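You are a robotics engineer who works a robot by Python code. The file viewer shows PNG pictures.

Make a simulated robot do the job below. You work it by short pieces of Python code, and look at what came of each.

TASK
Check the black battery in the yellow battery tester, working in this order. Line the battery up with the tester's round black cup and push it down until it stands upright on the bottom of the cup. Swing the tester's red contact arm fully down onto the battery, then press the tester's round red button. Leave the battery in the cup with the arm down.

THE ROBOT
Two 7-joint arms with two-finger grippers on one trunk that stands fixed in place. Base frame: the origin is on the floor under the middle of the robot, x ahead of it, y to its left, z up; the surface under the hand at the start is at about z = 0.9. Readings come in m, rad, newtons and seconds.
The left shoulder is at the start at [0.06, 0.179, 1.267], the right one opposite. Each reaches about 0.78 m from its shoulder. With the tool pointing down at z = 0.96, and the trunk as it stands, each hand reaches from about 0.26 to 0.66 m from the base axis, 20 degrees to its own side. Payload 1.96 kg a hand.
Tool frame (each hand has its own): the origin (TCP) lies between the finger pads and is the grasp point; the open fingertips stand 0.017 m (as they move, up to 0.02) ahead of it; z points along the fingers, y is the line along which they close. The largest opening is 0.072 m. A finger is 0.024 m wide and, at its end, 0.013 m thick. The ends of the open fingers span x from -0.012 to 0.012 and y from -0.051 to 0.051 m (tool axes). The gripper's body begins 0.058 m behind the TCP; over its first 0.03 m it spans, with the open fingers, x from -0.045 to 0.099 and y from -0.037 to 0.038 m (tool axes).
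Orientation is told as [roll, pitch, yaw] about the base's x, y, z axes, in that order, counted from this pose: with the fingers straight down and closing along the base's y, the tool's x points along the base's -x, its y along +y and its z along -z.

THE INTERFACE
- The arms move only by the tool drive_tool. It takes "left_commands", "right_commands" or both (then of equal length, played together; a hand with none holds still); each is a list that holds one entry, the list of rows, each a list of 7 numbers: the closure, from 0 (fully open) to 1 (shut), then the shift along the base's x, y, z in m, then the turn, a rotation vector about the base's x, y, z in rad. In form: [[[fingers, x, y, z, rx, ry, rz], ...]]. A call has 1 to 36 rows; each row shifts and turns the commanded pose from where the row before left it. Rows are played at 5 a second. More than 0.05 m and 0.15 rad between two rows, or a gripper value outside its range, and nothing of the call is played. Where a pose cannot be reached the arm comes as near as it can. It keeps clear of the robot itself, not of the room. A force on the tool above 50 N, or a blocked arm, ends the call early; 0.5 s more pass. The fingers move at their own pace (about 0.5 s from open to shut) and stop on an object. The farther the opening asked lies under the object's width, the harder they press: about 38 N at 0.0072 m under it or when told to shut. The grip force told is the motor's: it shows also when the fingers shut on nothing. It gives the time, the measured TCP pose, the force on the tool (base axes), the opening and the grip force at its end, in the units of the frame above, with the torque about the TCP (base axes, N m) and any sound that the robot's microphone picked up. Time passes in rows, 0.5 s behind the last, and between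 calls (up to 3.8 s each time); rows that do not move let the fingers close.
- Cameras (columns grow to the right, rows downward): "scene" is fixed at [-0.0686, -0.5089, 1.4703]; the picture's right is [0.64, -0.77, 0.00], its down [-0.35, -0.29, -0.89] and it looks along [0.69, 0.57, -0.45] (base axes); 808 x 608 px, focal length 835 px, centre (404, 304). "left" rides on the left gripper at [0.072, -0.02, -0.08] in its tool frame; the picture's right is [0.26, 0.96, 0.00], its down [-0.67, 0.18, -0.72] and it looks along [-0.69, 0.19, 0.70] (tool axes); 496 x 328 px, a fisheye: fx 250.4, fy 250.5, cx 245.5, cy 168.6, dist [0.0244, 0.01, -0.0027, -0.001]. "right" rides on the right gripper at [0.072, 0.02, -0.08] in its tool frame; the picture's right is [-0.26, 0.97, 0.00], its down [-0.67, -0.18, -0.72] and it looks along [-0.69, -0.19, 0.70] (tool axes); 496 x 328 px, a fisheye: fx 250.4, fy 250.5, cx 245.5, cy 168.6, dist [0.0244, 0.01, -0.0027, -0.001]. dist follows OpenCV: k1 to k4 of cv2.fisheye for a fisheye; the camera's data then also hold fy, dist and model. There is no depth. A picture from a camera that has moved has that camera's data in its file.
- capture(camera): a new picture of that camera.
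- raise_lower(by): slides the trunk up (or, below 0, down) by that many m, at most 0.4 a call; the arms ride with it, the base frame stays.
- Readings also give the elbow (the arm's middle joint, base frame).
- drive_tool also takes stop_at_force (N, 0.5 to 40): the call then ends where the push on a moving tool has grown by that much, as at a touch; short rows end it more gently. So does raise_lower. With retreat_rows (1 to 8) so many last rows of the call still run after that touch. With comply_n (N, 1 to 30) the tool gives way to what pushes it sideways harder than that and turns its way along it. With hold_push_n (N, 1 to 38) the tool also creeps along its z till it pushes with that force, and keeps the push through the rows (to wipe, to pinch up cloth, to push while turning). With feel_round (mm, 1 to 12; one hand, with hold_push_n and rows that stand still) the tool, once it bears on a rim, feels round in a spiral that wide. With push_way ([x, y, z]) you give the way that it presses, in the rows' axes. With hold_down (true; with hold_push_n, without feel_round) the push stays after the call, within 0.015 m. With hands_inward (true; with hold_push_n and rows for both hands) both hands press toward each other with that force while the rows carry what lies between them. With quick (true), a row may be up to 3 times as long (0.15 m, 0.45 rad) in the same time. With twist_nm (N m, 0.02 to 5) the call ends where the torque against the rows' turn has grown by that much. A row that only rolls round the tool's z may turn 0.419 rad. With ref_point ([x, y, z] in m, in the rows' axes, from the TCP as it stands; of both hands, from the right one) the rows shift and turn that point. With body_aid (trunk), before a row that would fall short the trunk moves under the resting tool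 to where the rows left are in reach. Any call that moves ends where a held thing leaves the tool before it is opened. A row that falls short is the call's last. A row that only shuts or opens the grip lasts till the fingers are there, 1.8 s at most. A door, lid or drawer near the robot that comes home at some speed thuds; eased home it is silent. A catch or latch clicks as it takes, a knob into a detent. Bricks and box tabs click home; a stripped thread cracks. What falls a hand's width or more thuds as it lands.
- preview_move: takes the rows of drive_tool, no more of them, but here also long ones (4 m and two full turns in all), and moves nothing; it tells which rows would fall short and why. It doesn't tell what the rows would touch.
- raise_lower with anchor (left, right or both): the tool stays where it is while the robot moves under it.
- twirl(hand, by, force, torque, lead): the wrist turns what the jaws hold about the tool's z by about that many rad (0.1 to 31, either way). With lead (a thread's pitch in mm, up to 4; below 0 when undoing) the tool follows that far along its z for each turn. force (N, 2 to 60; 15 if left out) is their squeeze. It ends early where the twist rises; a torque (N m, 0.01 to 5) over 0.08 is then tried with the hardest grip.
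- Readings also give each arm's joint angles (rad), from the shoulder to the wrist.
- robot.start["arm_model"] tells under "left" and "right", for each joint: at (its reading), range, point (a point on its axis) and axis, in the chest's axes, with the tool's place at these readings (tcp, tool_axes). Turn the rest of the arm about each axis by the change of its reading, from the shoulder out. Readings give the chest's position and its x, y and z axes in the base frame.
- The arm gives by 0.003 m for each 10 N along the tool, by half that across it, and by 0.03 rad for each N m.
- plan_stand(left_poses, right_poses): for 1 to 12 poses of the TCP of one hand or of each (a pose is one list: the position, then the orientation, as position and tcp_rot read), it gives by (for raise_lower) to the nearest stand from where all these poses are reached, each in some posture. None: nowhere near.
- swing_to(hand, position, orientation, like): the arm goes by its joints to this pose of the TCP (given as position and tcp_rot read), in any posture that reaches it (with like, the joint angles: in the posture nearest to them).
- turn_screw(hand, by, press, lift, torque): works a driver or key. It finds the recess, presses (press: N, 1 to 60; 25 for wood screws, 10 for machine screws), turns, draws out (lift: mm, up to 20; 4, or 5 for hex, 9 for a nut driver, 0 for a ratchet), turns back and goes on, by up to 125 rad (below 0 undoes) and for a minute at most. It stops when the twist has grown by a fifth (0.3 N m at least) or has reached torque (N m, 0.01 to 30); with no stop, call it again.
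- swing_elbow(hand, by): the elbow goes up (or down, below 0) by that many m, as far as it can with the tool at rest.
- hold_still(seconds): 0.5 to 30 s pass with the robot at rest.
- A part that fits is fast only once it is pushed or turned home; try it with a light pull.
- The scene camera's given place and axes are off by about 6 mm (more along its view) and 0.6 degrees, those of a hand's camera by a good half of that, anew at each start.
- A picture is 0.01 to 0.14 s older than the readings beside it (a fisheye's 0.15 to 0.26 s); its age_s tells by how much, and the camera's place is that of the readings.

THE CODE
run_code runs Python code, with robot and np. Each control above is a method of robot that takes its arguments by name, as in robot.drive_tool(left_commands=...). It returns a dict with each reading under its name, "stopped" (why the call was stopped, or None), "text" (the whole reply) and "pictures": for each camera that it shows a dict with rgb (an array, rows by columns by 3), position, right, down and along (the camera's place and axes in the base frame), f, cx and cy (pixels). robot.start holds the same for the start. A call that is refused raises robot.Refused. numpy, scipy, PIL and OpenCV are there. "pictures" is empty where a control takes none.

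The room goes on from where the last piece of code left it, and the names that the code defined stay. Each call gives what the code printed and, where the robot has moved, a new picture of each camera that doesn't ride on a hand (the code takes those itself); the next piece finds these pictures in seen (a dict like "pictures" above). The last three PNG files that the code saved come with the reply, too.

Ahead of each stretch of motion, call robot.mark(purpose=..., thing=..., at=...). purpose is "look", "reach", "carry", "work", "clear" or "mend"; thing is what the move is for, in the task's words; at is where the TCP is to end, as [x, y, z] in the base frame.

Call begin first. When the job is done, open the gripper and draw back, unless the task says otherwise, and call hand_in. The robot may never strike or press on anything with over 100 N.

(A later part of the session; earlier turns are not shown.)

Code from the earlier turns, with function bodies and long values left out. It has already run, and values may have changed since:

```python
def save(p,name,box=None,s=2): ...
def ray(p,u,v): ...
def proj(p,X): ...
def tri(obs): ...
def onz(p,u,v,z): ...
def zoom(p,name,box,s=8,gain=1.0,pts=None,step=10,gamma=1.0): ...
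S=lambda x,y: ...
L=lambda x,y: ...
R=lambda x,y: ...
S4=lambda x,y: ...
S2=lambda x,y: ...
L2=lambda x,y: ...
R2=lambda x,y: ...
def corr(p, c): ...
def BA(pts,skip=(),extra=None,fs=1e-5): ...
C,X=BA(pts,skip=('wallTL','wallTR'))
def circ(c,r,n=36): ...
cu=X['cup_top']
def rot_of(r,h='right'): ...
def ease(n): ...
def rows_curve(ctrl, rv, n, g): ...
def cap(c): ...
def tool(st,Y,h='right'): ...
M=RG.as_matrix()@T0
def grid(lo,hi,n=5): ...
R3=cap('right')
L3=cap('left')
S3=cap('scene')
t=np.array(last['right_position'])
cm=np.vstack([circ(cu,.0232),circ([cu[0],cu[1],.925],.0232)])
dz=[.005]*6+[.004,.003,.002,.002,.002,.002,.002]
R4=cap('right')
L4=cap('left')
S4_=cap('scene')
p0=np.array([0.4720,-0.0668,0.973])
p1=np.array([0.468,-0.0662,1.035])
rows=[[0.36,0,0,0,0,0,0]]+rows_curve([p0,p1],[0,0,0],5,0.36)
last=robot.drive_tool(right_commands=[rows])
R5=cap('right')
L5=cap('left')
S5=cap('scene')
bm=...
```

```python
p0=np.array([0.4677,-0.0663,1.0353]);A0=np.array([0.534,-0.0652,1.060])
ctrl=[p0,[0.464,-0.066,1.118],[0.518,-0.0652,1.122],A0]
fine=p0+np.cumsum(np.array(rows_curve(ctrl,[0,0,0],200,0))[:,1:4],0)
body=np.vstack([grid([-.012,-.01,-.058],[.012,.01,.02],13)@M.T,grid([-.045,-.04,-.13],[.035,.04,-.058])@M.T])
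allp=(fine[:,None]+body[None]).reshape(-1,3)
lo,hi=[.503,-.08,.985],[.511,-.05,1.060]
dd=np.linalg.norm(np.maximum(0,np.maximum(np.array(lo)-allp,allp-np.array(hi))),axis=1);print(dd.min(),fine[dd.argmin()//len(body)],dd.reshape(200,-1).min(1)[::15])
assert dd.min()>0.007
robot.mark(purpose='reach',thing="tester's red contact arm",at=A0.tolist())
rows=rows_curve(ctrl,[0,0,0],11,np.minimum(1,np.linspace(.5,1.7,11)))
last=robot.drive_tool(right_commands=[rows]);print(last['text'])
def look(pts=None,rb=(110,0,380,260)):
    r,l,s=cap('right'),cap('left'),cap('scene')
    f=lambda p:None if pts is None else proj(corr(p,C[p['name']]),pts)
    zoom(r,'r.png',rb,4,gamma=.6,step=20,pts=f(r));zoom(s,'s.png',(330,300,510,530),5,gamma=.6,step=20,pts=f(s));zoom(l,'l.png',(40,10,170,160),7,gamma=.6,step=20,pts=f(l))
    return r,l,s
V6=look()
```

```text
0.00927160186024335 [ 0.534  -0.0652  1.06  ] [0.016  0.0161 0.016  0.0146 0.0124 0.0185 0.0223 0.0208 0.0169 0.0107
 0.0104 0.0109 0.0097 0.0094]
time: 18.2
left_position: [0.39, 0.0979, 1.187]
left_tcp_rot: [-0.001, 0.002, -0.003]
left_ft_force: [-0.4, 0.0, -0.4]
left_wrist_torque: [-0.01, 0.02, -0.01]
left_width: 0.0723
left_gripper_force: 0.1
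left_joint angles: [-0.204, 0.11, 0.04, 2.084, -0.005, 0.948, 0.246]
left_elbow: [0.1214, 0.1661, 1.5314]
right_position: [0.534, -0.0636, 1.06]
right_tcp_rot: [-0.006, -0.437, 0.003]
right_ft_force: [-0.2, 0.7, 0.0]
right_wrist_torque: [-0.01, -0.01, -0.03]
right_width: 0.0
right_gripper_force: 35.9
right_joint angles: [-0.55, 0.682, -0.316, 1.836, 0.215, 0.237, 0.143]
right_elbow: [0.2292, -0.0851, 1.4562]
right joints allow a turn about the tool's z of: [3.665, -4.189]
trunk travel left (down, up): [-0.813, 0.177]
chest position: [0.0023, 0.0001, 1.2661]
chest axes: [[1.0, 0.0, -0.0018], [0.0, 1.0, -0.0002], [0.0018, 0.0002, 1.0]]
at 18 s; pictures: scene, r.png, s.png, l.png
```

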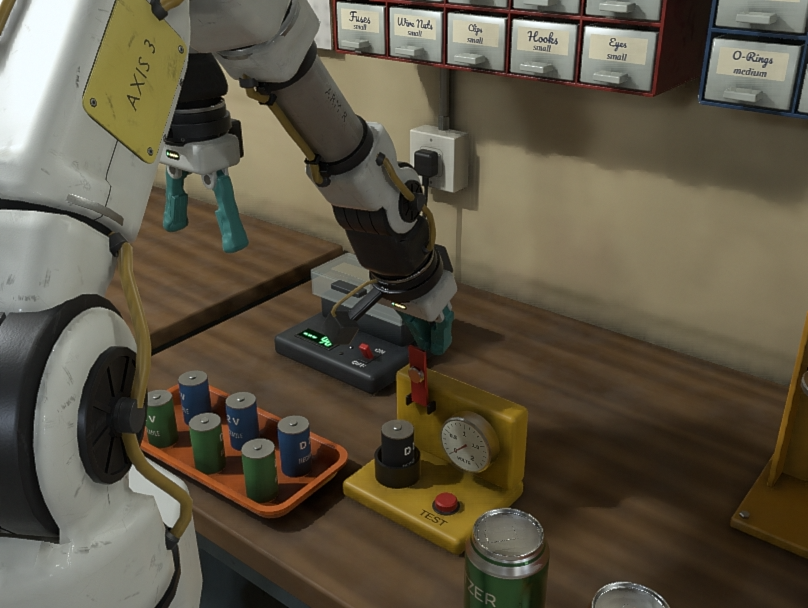

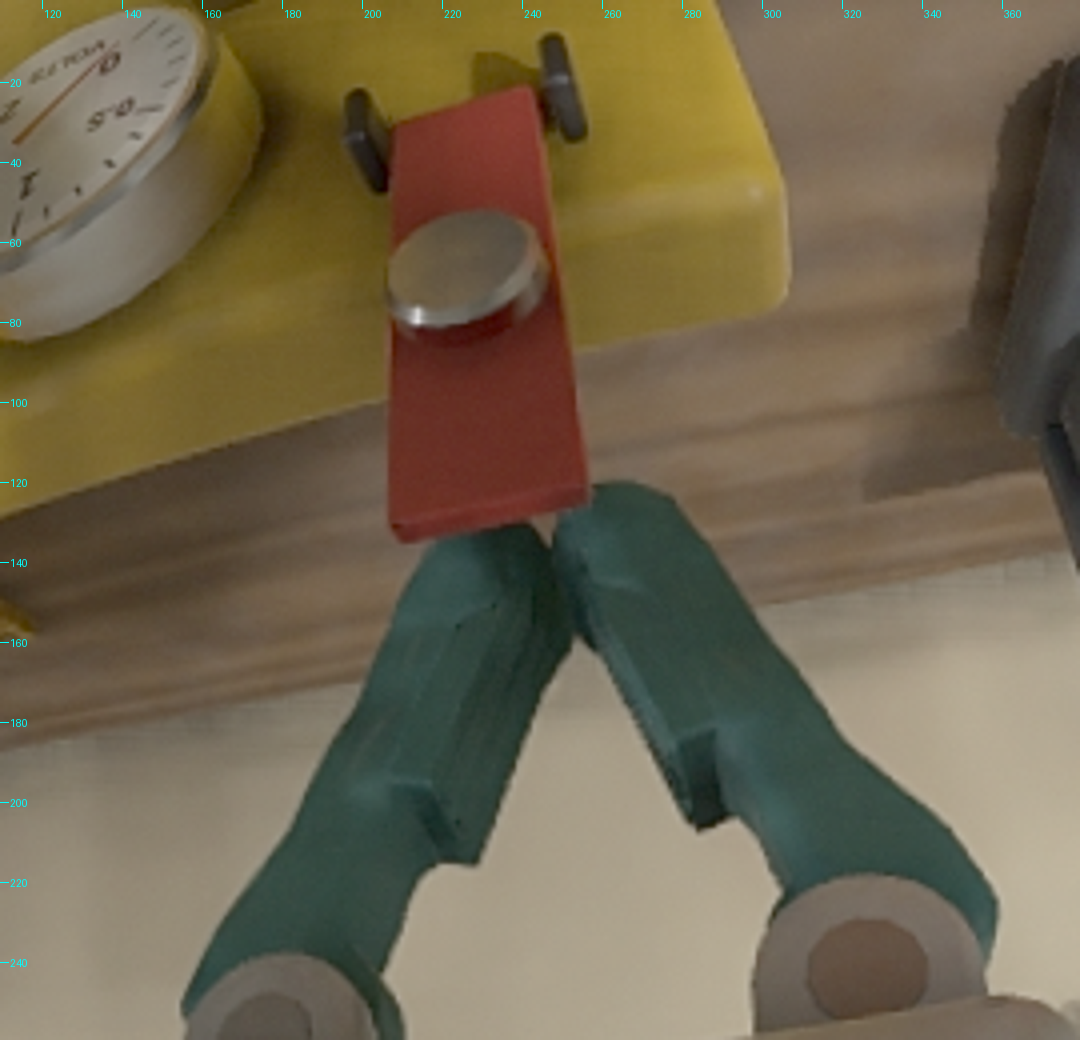

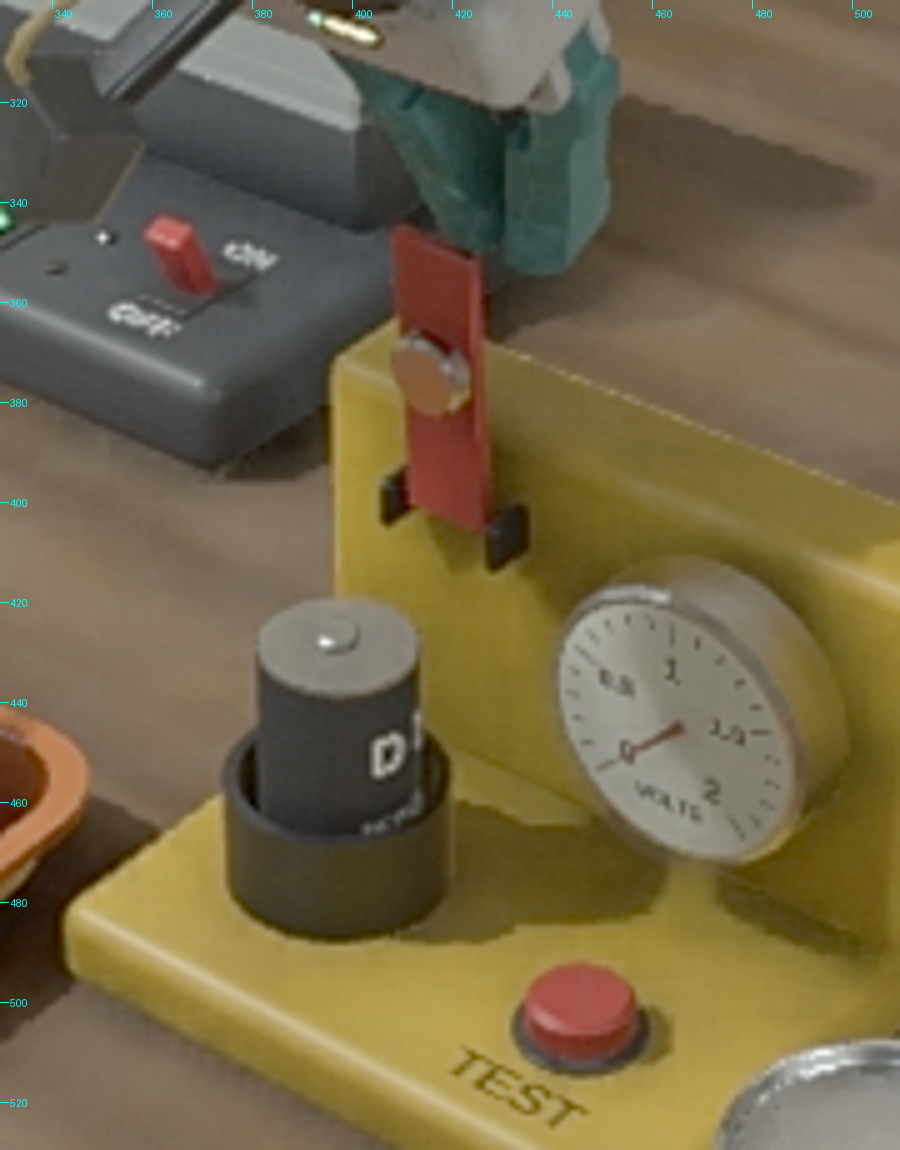

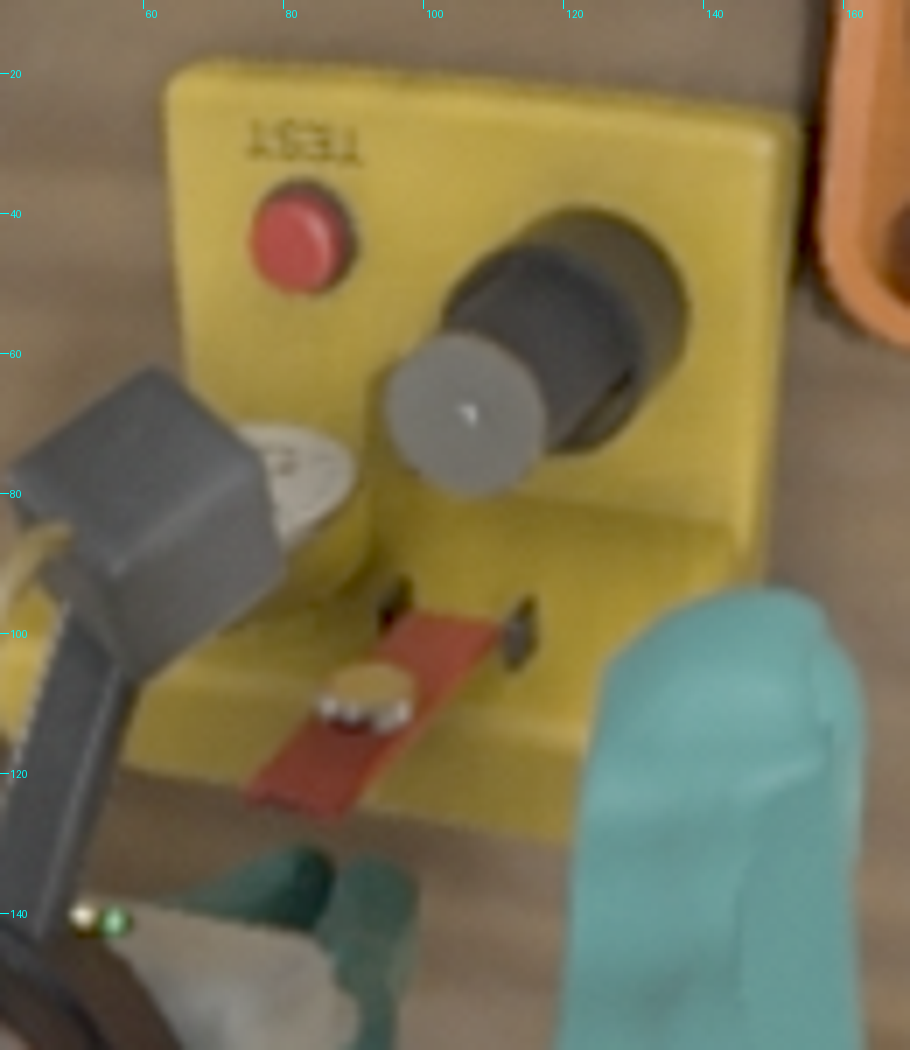

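```python
Hh=np.array([0.510,0.992]);off=np.array([0.00145,-0.01256])
wp=[np.array([0.534,-0.0642,1.060]),np.array([0.529,-0.0648,1.060]),np.array([0.524,-0.0652,1.060])]
for ph in list(np.arange(0,83,5.1))+[84,86,88,90,92,94,96]:
    a=np.radians(ph);r=0.055-0.003*min(ph,90)/90
    c=Hh+r*np.array([-np.sin(a),np.cos(a)])+0.010*np.array([np.cos(a),np.sin(a)])-off
    wp.append(np.array([c[0],-0.0652,c[1]]))
wp=np.array(wp);print(wp[[3,10,-4,-1]])
rows=[[1.0,*map(float,d),0,0,0] for d in np.diff(wp,axis=0)]
robot.mark(purpose='work',thing="tester's red contact arm",at=wp[-4].tolist())
last=robot.drive_tool(right_commands=[rows],stop_at_force=7);print(len(rows),last['text'])
V7=look()
```

```text
[[ 0.5186 -0.0652  1.0596]
 [ 0.4853 -0.0652  1.0541]
 [ 0.4566 -0.0652  1.0146]
 [ 0.4558 -0.0652  1.0091]]
26 time: 24.0
left_position: [0.3899, 0.0977, 1.187]
left_tcp_rot: [-0.001, 0.002, -0.003]
left_ft_force: [0.0, 0.1, 0.0]
left_wrist_torque: [-0.01, -0.01, 0.02]
left_width: 0.0723
left_gripper_force: 0.0
left_joint angles: [-0.204, 0.11, 0.04, 2.084, -0.005, 0.948, 0.246]
left_elbow: [0.1213, 0.164, 1.5324]
right_position: [0.4564, -0.0658, 1.0084]
right_tcp_rot: [-0.003, -0.438, 0.002]
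right_ft_force: [1.3, -0.5, 1.8]
right_wrist_torque: [-0.03, -0.01, -0.02]
right_width: 0.0
right_gripper_force: 32.8
right_joint angles: [-0.602, 0.675, -0.271, 2.128, 0.232, -0.047, 0.19]
right_elbow: [0.2271, -0.0726, 1.4575]
right joints allow a turn about the tool's z of: [4.189, -5.236]
trunk travel left (down, up): [-0.813, 0.177]
chest position: [0.0019, -0.0, 1.2661]
chest axes: [[1.0, 0.0, -0.0015], [0.0, 1.0, -0.0001], [0.0015, 0.0001, 1.0]]
heard: click
at 24 s; pictures: scene, r.png, s.png, l.png
```

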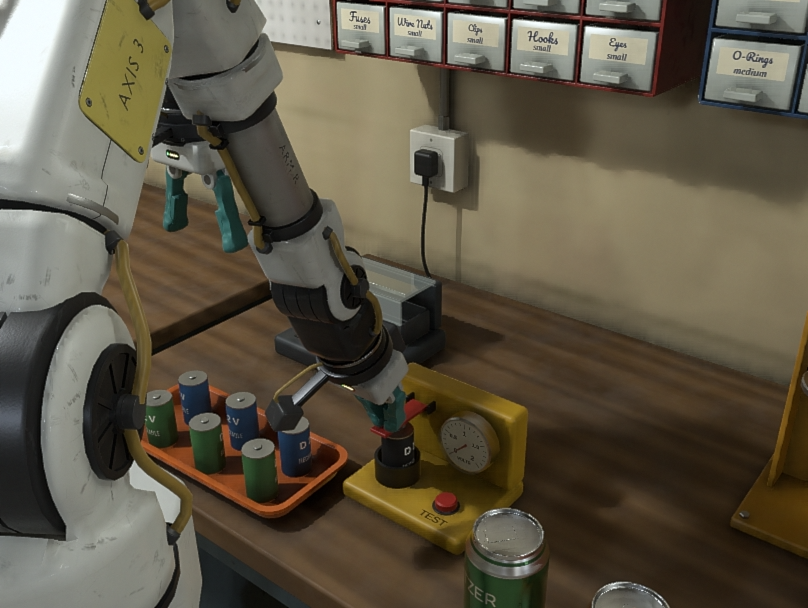

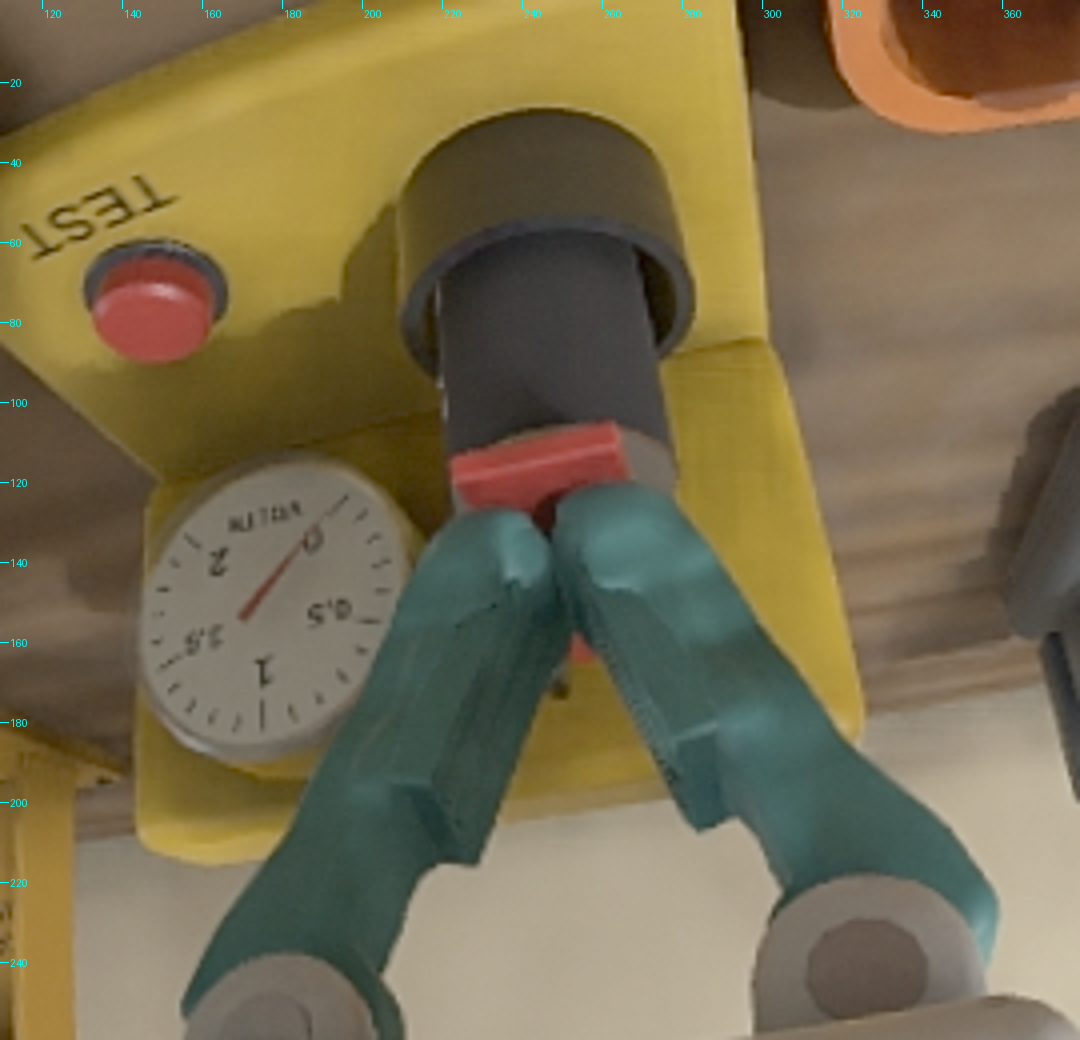

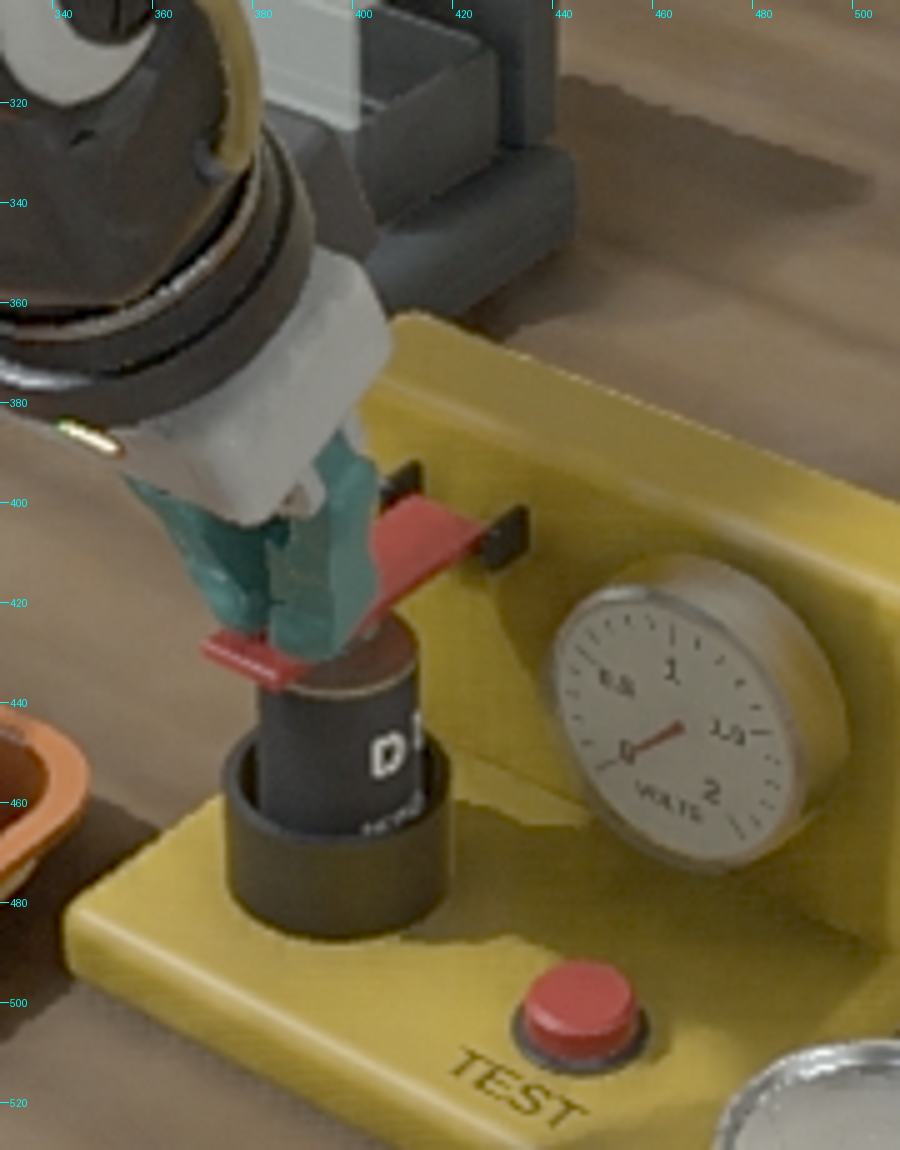

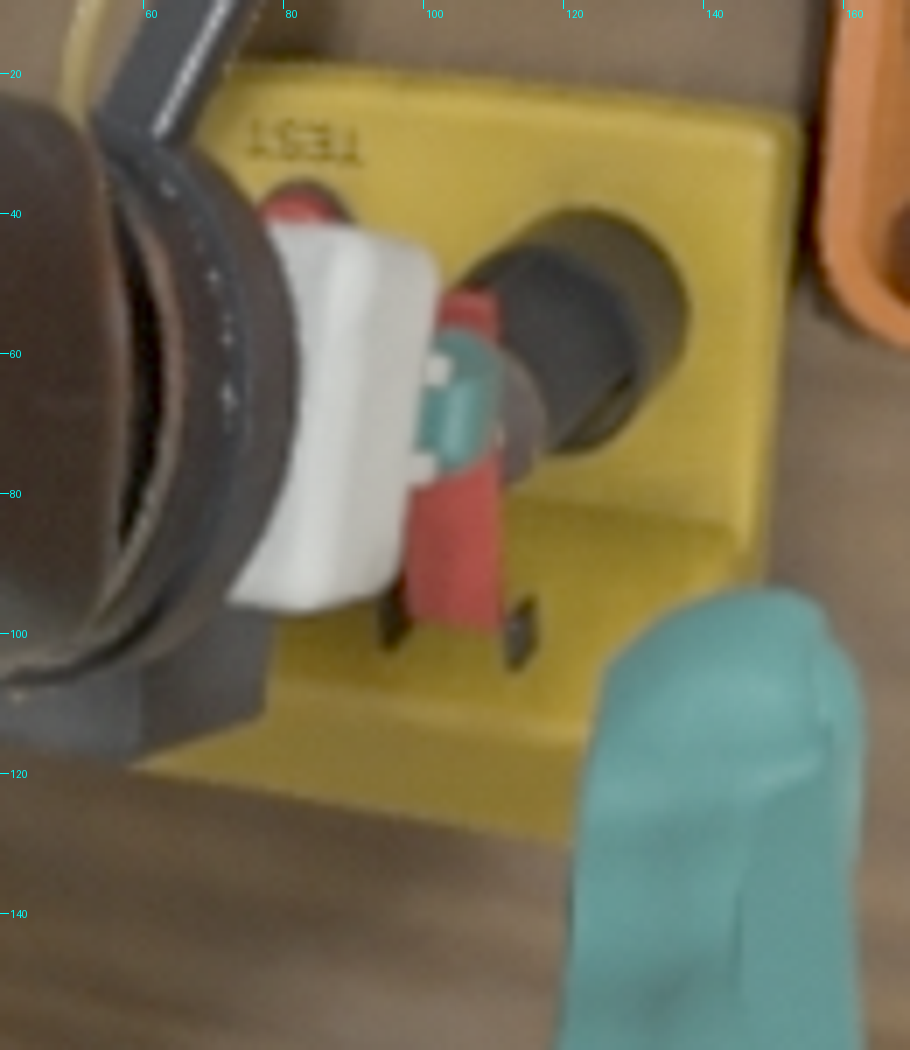

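```python
robot.mark(purpose='work',thing="tester's red contact arm",at=[0.456,-0.0655,1.006])
last=robot.drive_tool(right_commands=[[[1.0,0,0,-0.001,0,0,0]]*4],stop_at_force=4);print(last['text'])
V8=look()
zoom(V8[2],'s.png',(360,385,450,470),12,gamma=.6,step=10)
```

```text
time: 25.1
left_position: [0.39, 0.098, 1.1869]
left_tcp_rot: [-0.001, 0.002, -0.001]
left_ft_force: [-0.1, -0.8, -0.9]
left_wrist_torque: [0.02, 0.02, 0.01]
left_width: 0.0723
left_gripper_force: 0.1
left_joint angles: [-0.204, 0.11, 0.04, 2.082, -0.005, 0.949, 0.246]
left_elbow: [0.1217, 0.1632, 1.5297]
right_position: [0.4567, -0.0661, 1.0085]
right_tcp_rot: [-0.003, -0.436, 0.002]
right_ft_force: [-0.8, 0.5, 0.6]
right_wrist_torque: [0.03, 0.0, -0.02]
right_width: 0.0
right_gripper_force: 35.7
right_joint angles: [-0.599, 0.674, -0.269, 2.128, 0.23, -0.045, 0.188]
right_elbow: [0.2248, -0.0727, 1.4583]
right joints allow a turn about the tool's z of: [4.189, -5.236]
trunk travel left (down, up): [-0.813, 0.177]
chest position: [0.002, 0.0001, 1.266]
chest axes: [[1.0, 0.0001, -0.0016], [-0.0001, 1.0, -0.0003], [0.0016, 0.0003, 1.0]]
stopped in row 3 (right hand): the force on the tool changed by as much as was asked; the commanded pose now lies on the row's line, as far along as the tool got
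at 25 s; pictures: scene, r.png, l.png, s.png
```

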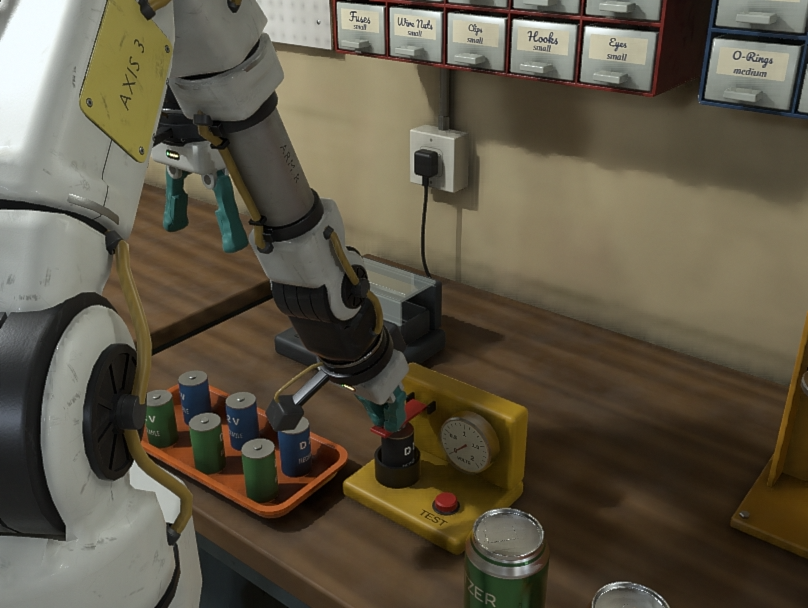

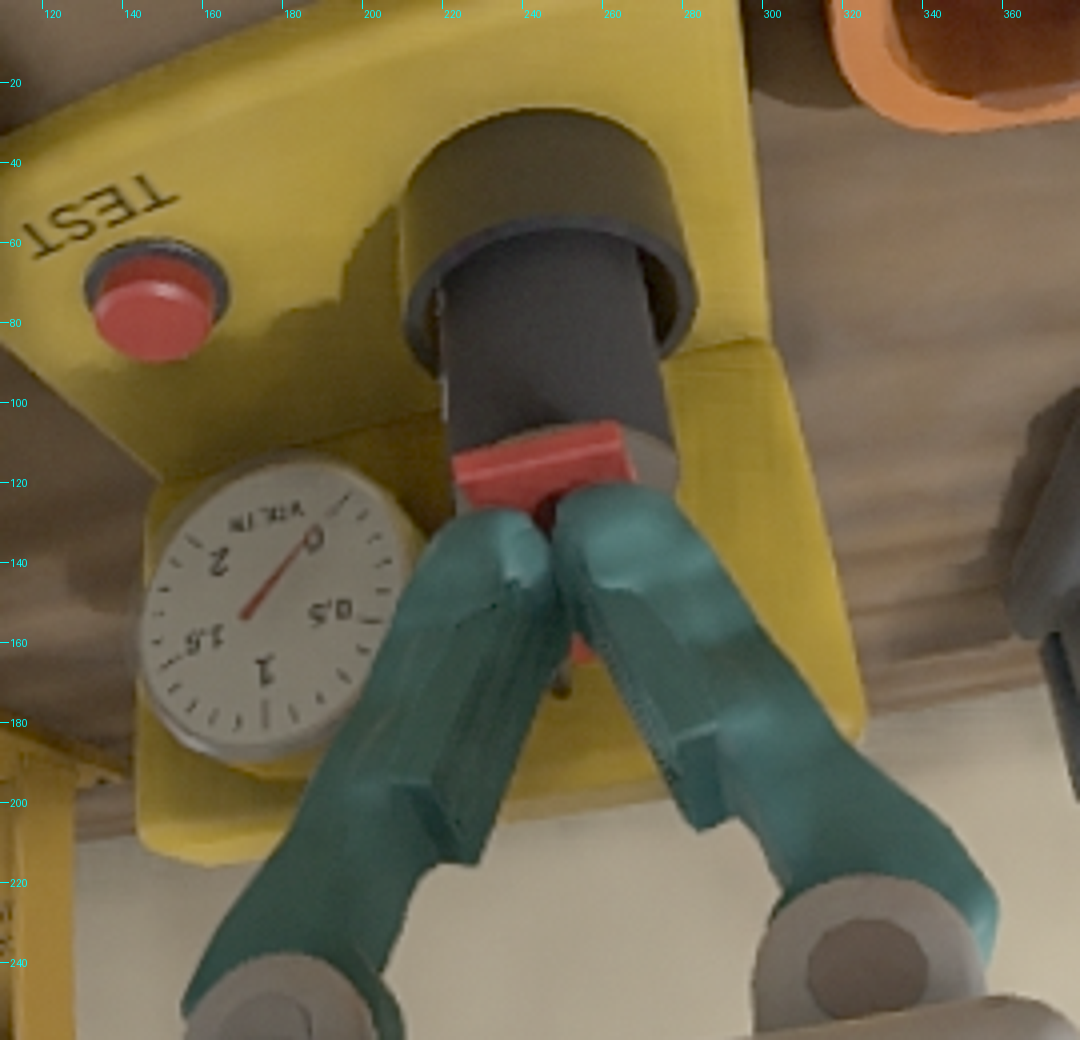

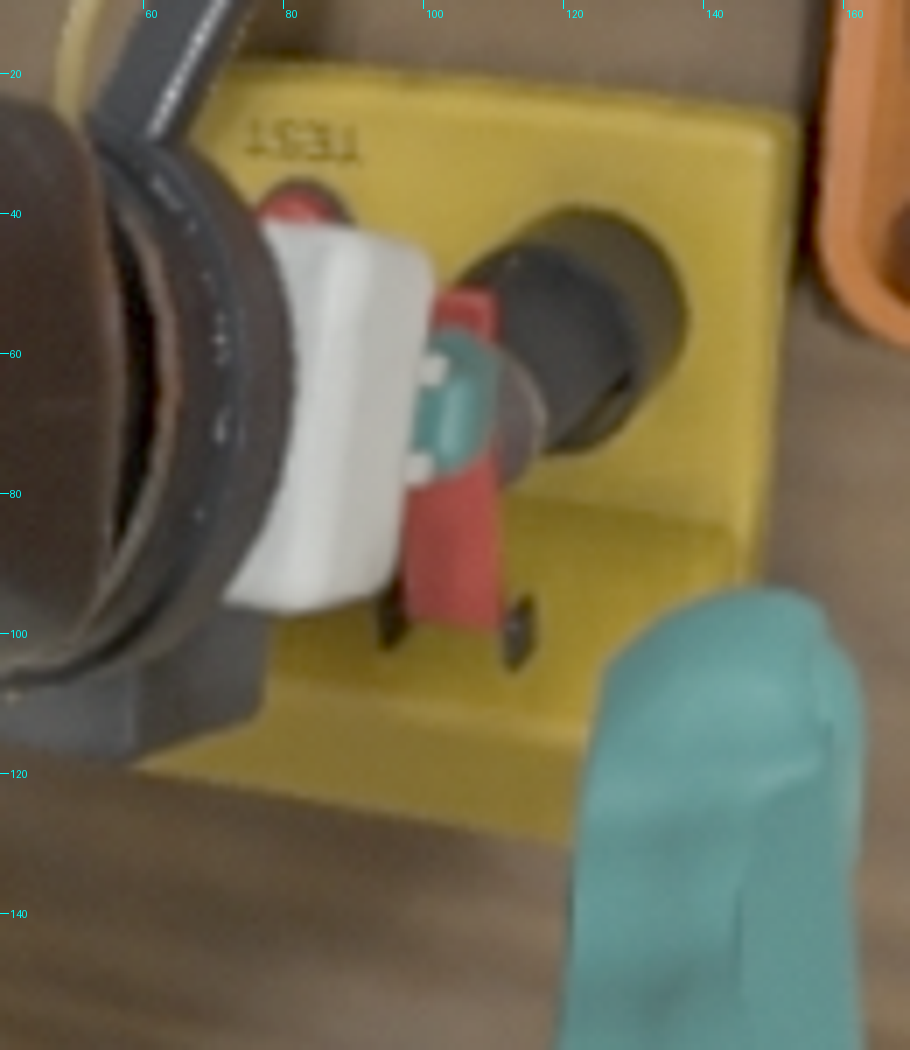

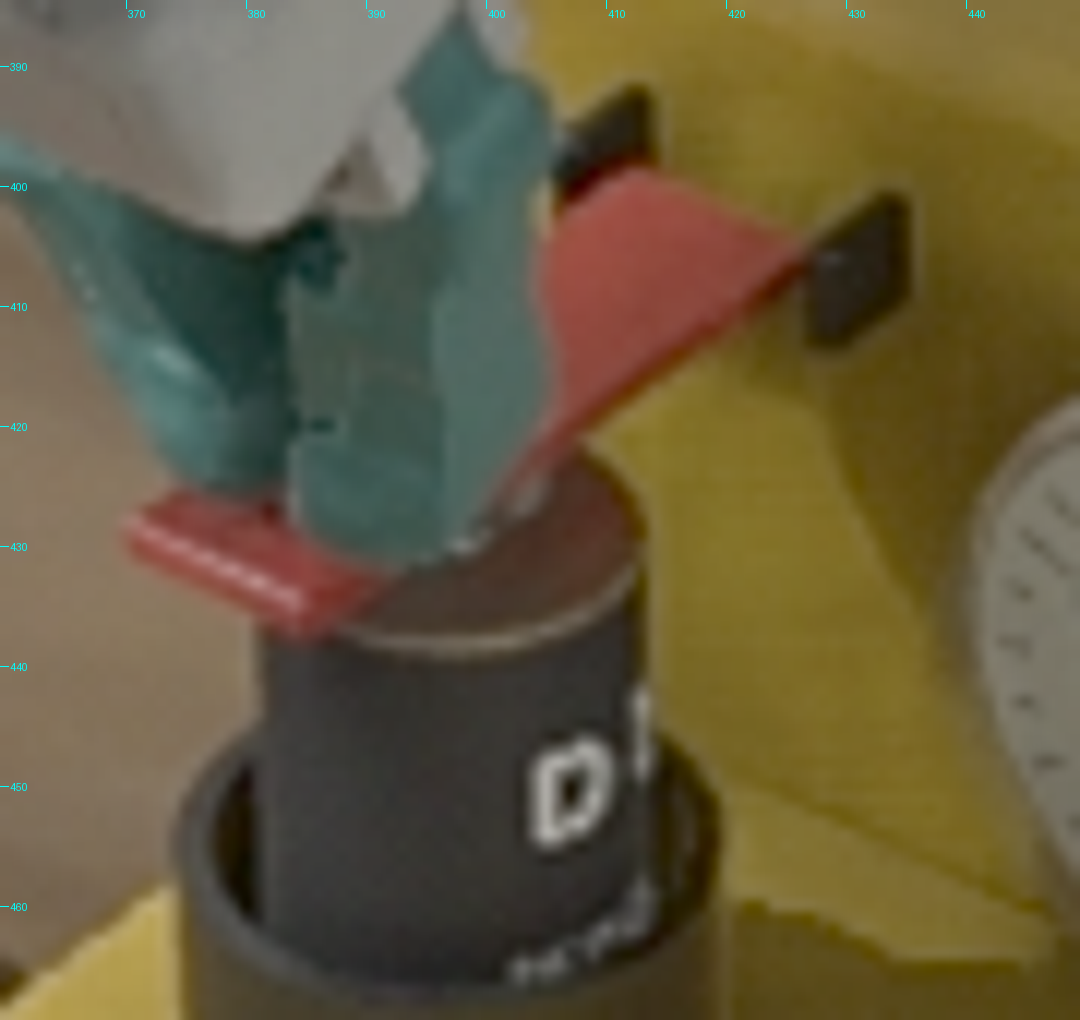

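```python
p0=np.array([0.4566,-0.0659,1.0085]);B0=np.array([0.4605,-0.1338,0.963])
ctrl=[p0,[0.456,-0.068,1.036],[0.458,-0.137,1.045],B0]
rows=rows_curve(ctrl,[0,0,0],10,1.0)
print(p0+np.cumsum(np.array(rows)[:,1:4],0))
robot.mark(purpose='reach',thing="tester's round red button",at=[0.4605,-0.1338,0.952])
last=robot.drive_tool(right_commands=[rows]);print(last['text'])
t=np.array(last['right_position'])
V9=look(np.array([X['button'],t+[.002,0,-.019],[t[0]+.002,t[1],.933]]))
```

```text
[[ 0.4566 -0.0662  1.0108]
 [ 0.4565 -0.0686  1.0164]
 [ 0.4566 -0.0752  1.023 ]
 [ 0.4568 -0.0869  1.0275]
 [ 0.4574 -0.1018  1.0268]
 [ 0.4581 -0.1164  1.0189]
 [ 0.459  -0.1272  1.0041]
 [ 0.4597 -0.1326  0.9857]
 [ 0.4603 -0.1339  0.9697]
 [ 0.4605 -0.1338  0.963 ]]
time: 27.7
left_position: [0.3898, 0.0976, 1.187]
left_tcp_rot: [-0.001, 0.002, -0.003]
left_ft_force: [-0.5, 0.4, -0.6]
left_wrist_torque: [-0.01, -0.03, -0.02]
left_width: 0.0723
left_gripper_force: 0.1
left_joint angles: [-0.204, 0.11, 0.04, 2.084, -0.005, 0.948, 0.246]
left_elbow: [0.1217, 0.1632, 1.5297]
right_position: [0.4591, -0.1339, 0.964]
right_tcp_rot: [-0.003, -0.436, 0.002]
right_ft_force: [-0.4, -0.3, -0.7]
right_wrist_torque: [0.0, -0.01, -0.01]
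right_width: 0.0
right_gripper_force: 36.3
right_joint angles: [-0.232, 0.792, -0.091, 2.122, 0.079, -0.202, 0.103]
right_elbow: [0.2705, -0.1327, 1.4291]
right joints allow a turn about the tool's z of: [5.236, -5.061]
trunk travel left (down, up): [-0.813, 0.177]
chest position: [0.0021, -0.0002, 1.2661]
chest axes: [[1.0, 0.0, -0.0017], [0.0, 1.0, 0.0], [0.0017, 0.0, 1.0]]
at 28 s; pictures: scene, r.png, s.png, l.png
```

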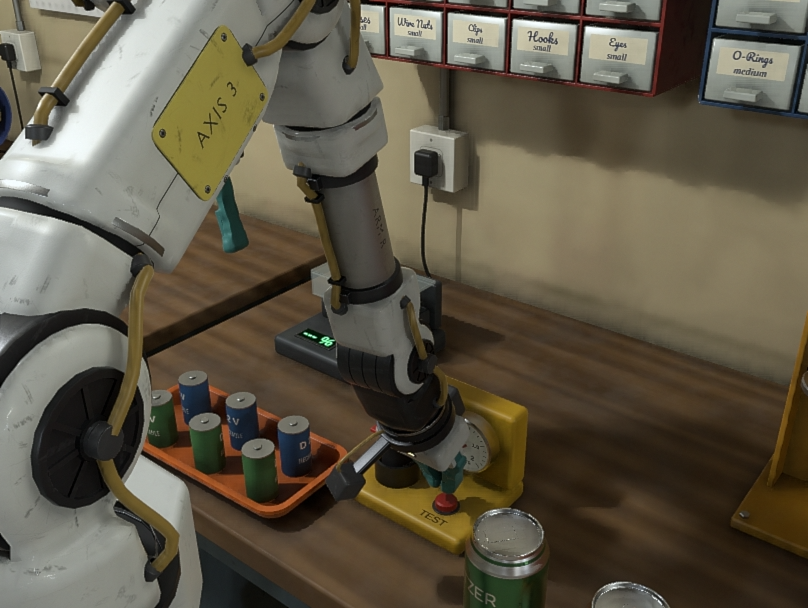

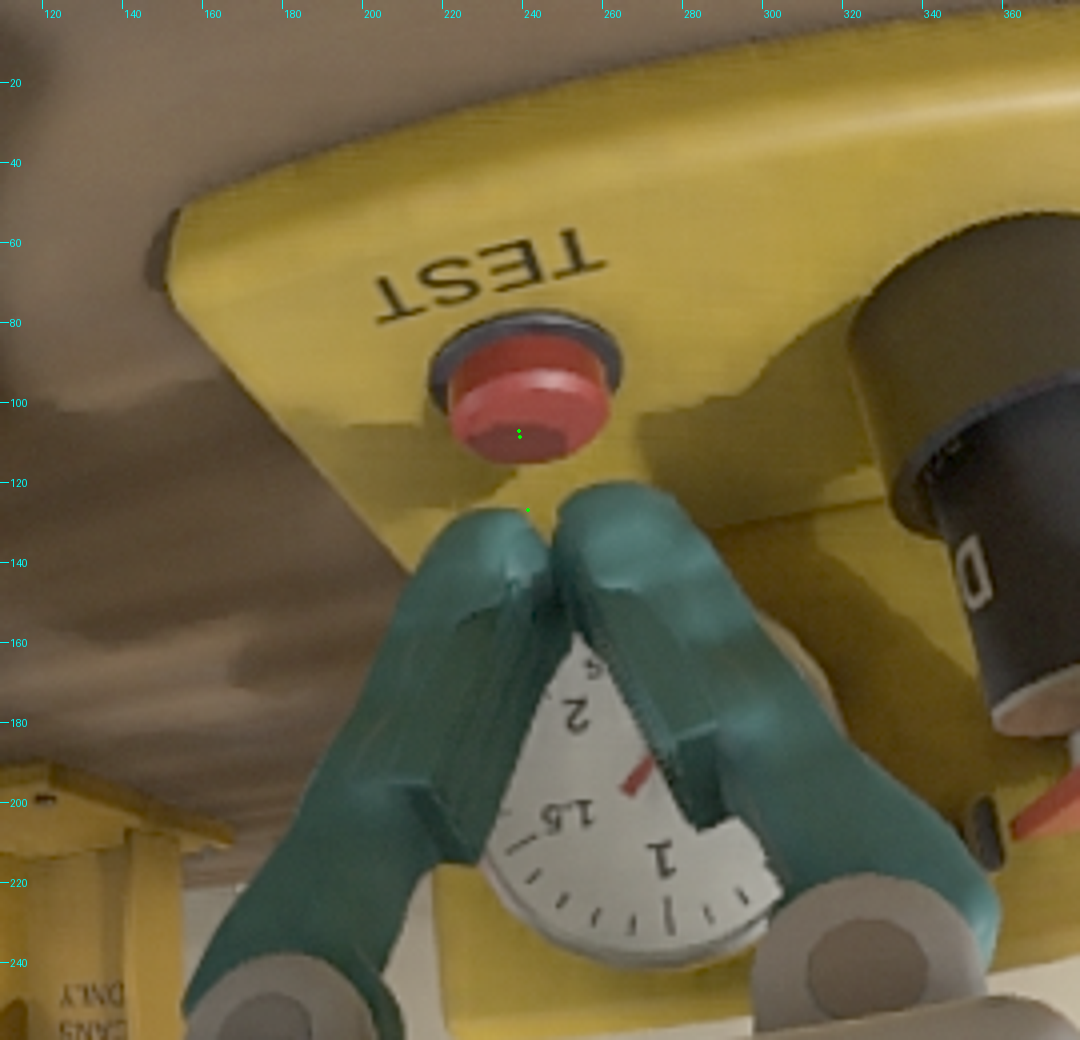

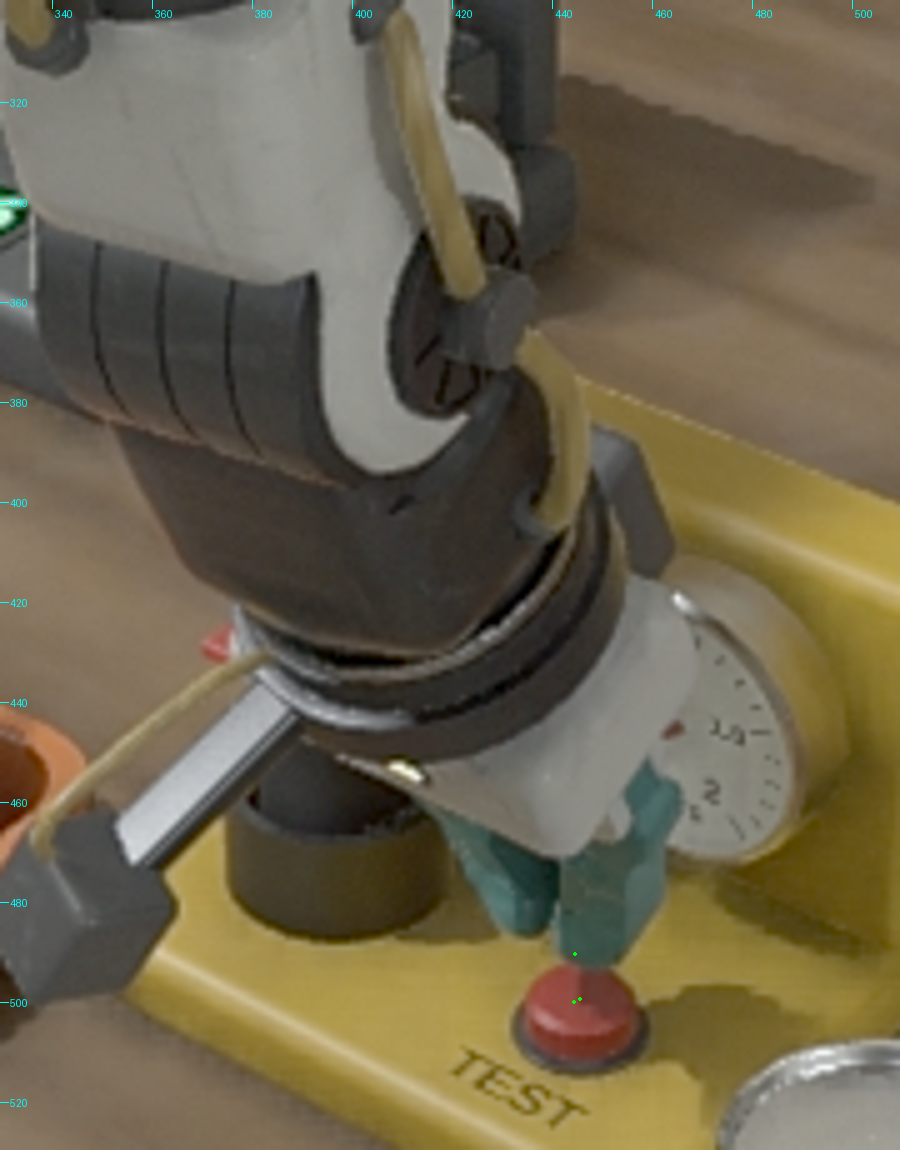

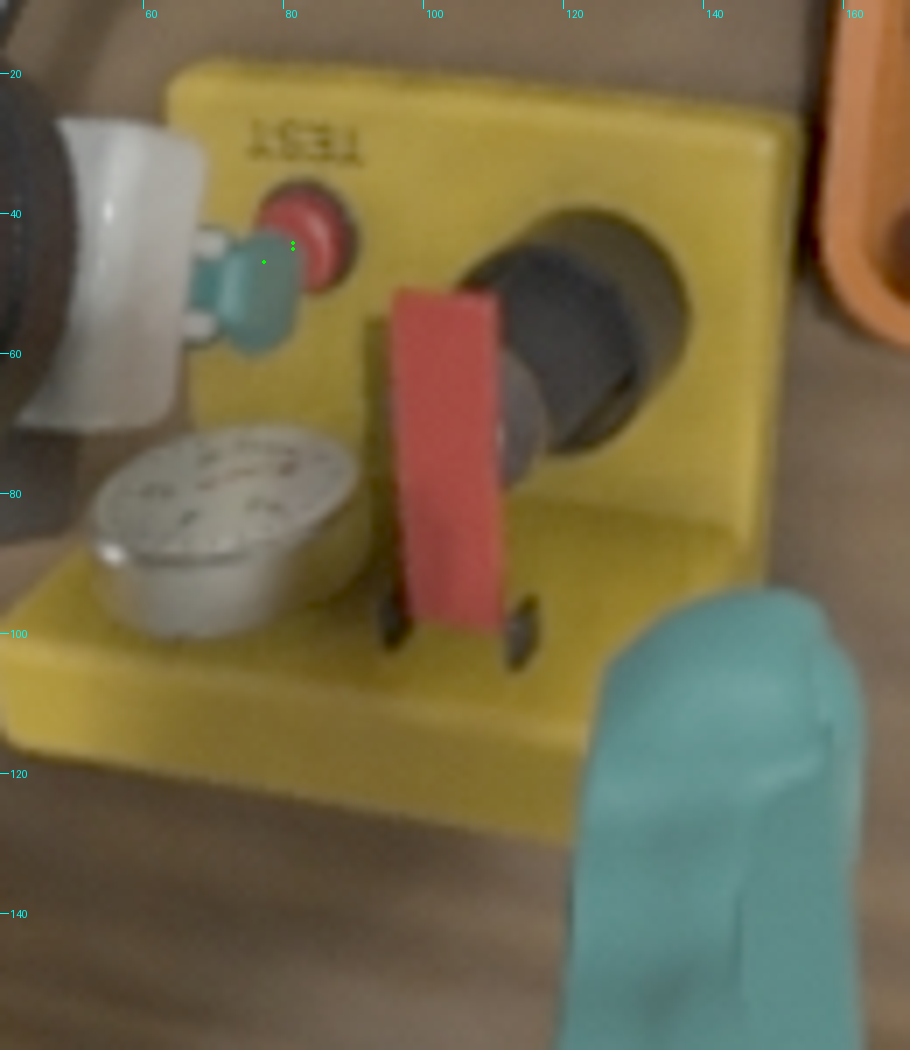

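```python
robot.mark(purpose='work',thing="tester's round red button",at=[0.4595,-0.1338,0.946])
dz=[.004,.004,.003,.002,.002,.0015,.0015,.0015,.0015,.001,.001]
last=robot.drive_tool(right_commands=[[[1.0,0,0,-z,0,0,0] for z in dz]],stop_at_force=9);print(last['text'])
V10=look(rb=(170,40,470,280))
```

```text
time: 30.6
left_position: [0.3899, 0.0977, 1.187]
left_tcp_rot: [-0.001, 0.002, -0.003]
left_ft_force: [-0.1, -0.4, 0.1]
left_wrist_torque: [0.0, 0.04, -0.01]
left_width: 0.0723
left_gripper_force: 0.0
left_joint angles: [-0.204, 0.11, 0.04, 2.084, -0.005, 0.949, 0.246]
left_elbow: [0.1217, 0.1632, 1.5297]
right_position: [0.459, -0.1336, 0.9443]
right_tcp_rot: [-0.003, -0.437, 0.001]
right_ft_force: [1.1, -0.4, 2.0]
right_wrist_torque: [-0.03, 0.0, 0.06]
right_width: 0.0
right_gripper_force: 32.8
right_joint angles: [-0.223, 0.866, -0.082, 2.087, 0.077, -0.243, 0.105]
right_elbow: [0.2802, -0.1325, 1.4189]
right joints allow a turn about the tool's z of: [5.236, -5.061]
trunk travel left (down, up): [-0.813, 0.177]
chest position: [0.002, -0.0001, 1.266]
chest axes: [[1.0, 0.0, -0.0015], [0.0, 1.0, -0.0001], [0.0015, 0.0001, 1.0]]
heard: click
stopped in row 11 (right hand): the force on the tool changed by as much as was asked; the commanded pose now lies on the row's line, as far along as the tool got
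at 31 s; pictures: scene, r.png, s.png, l.png
```

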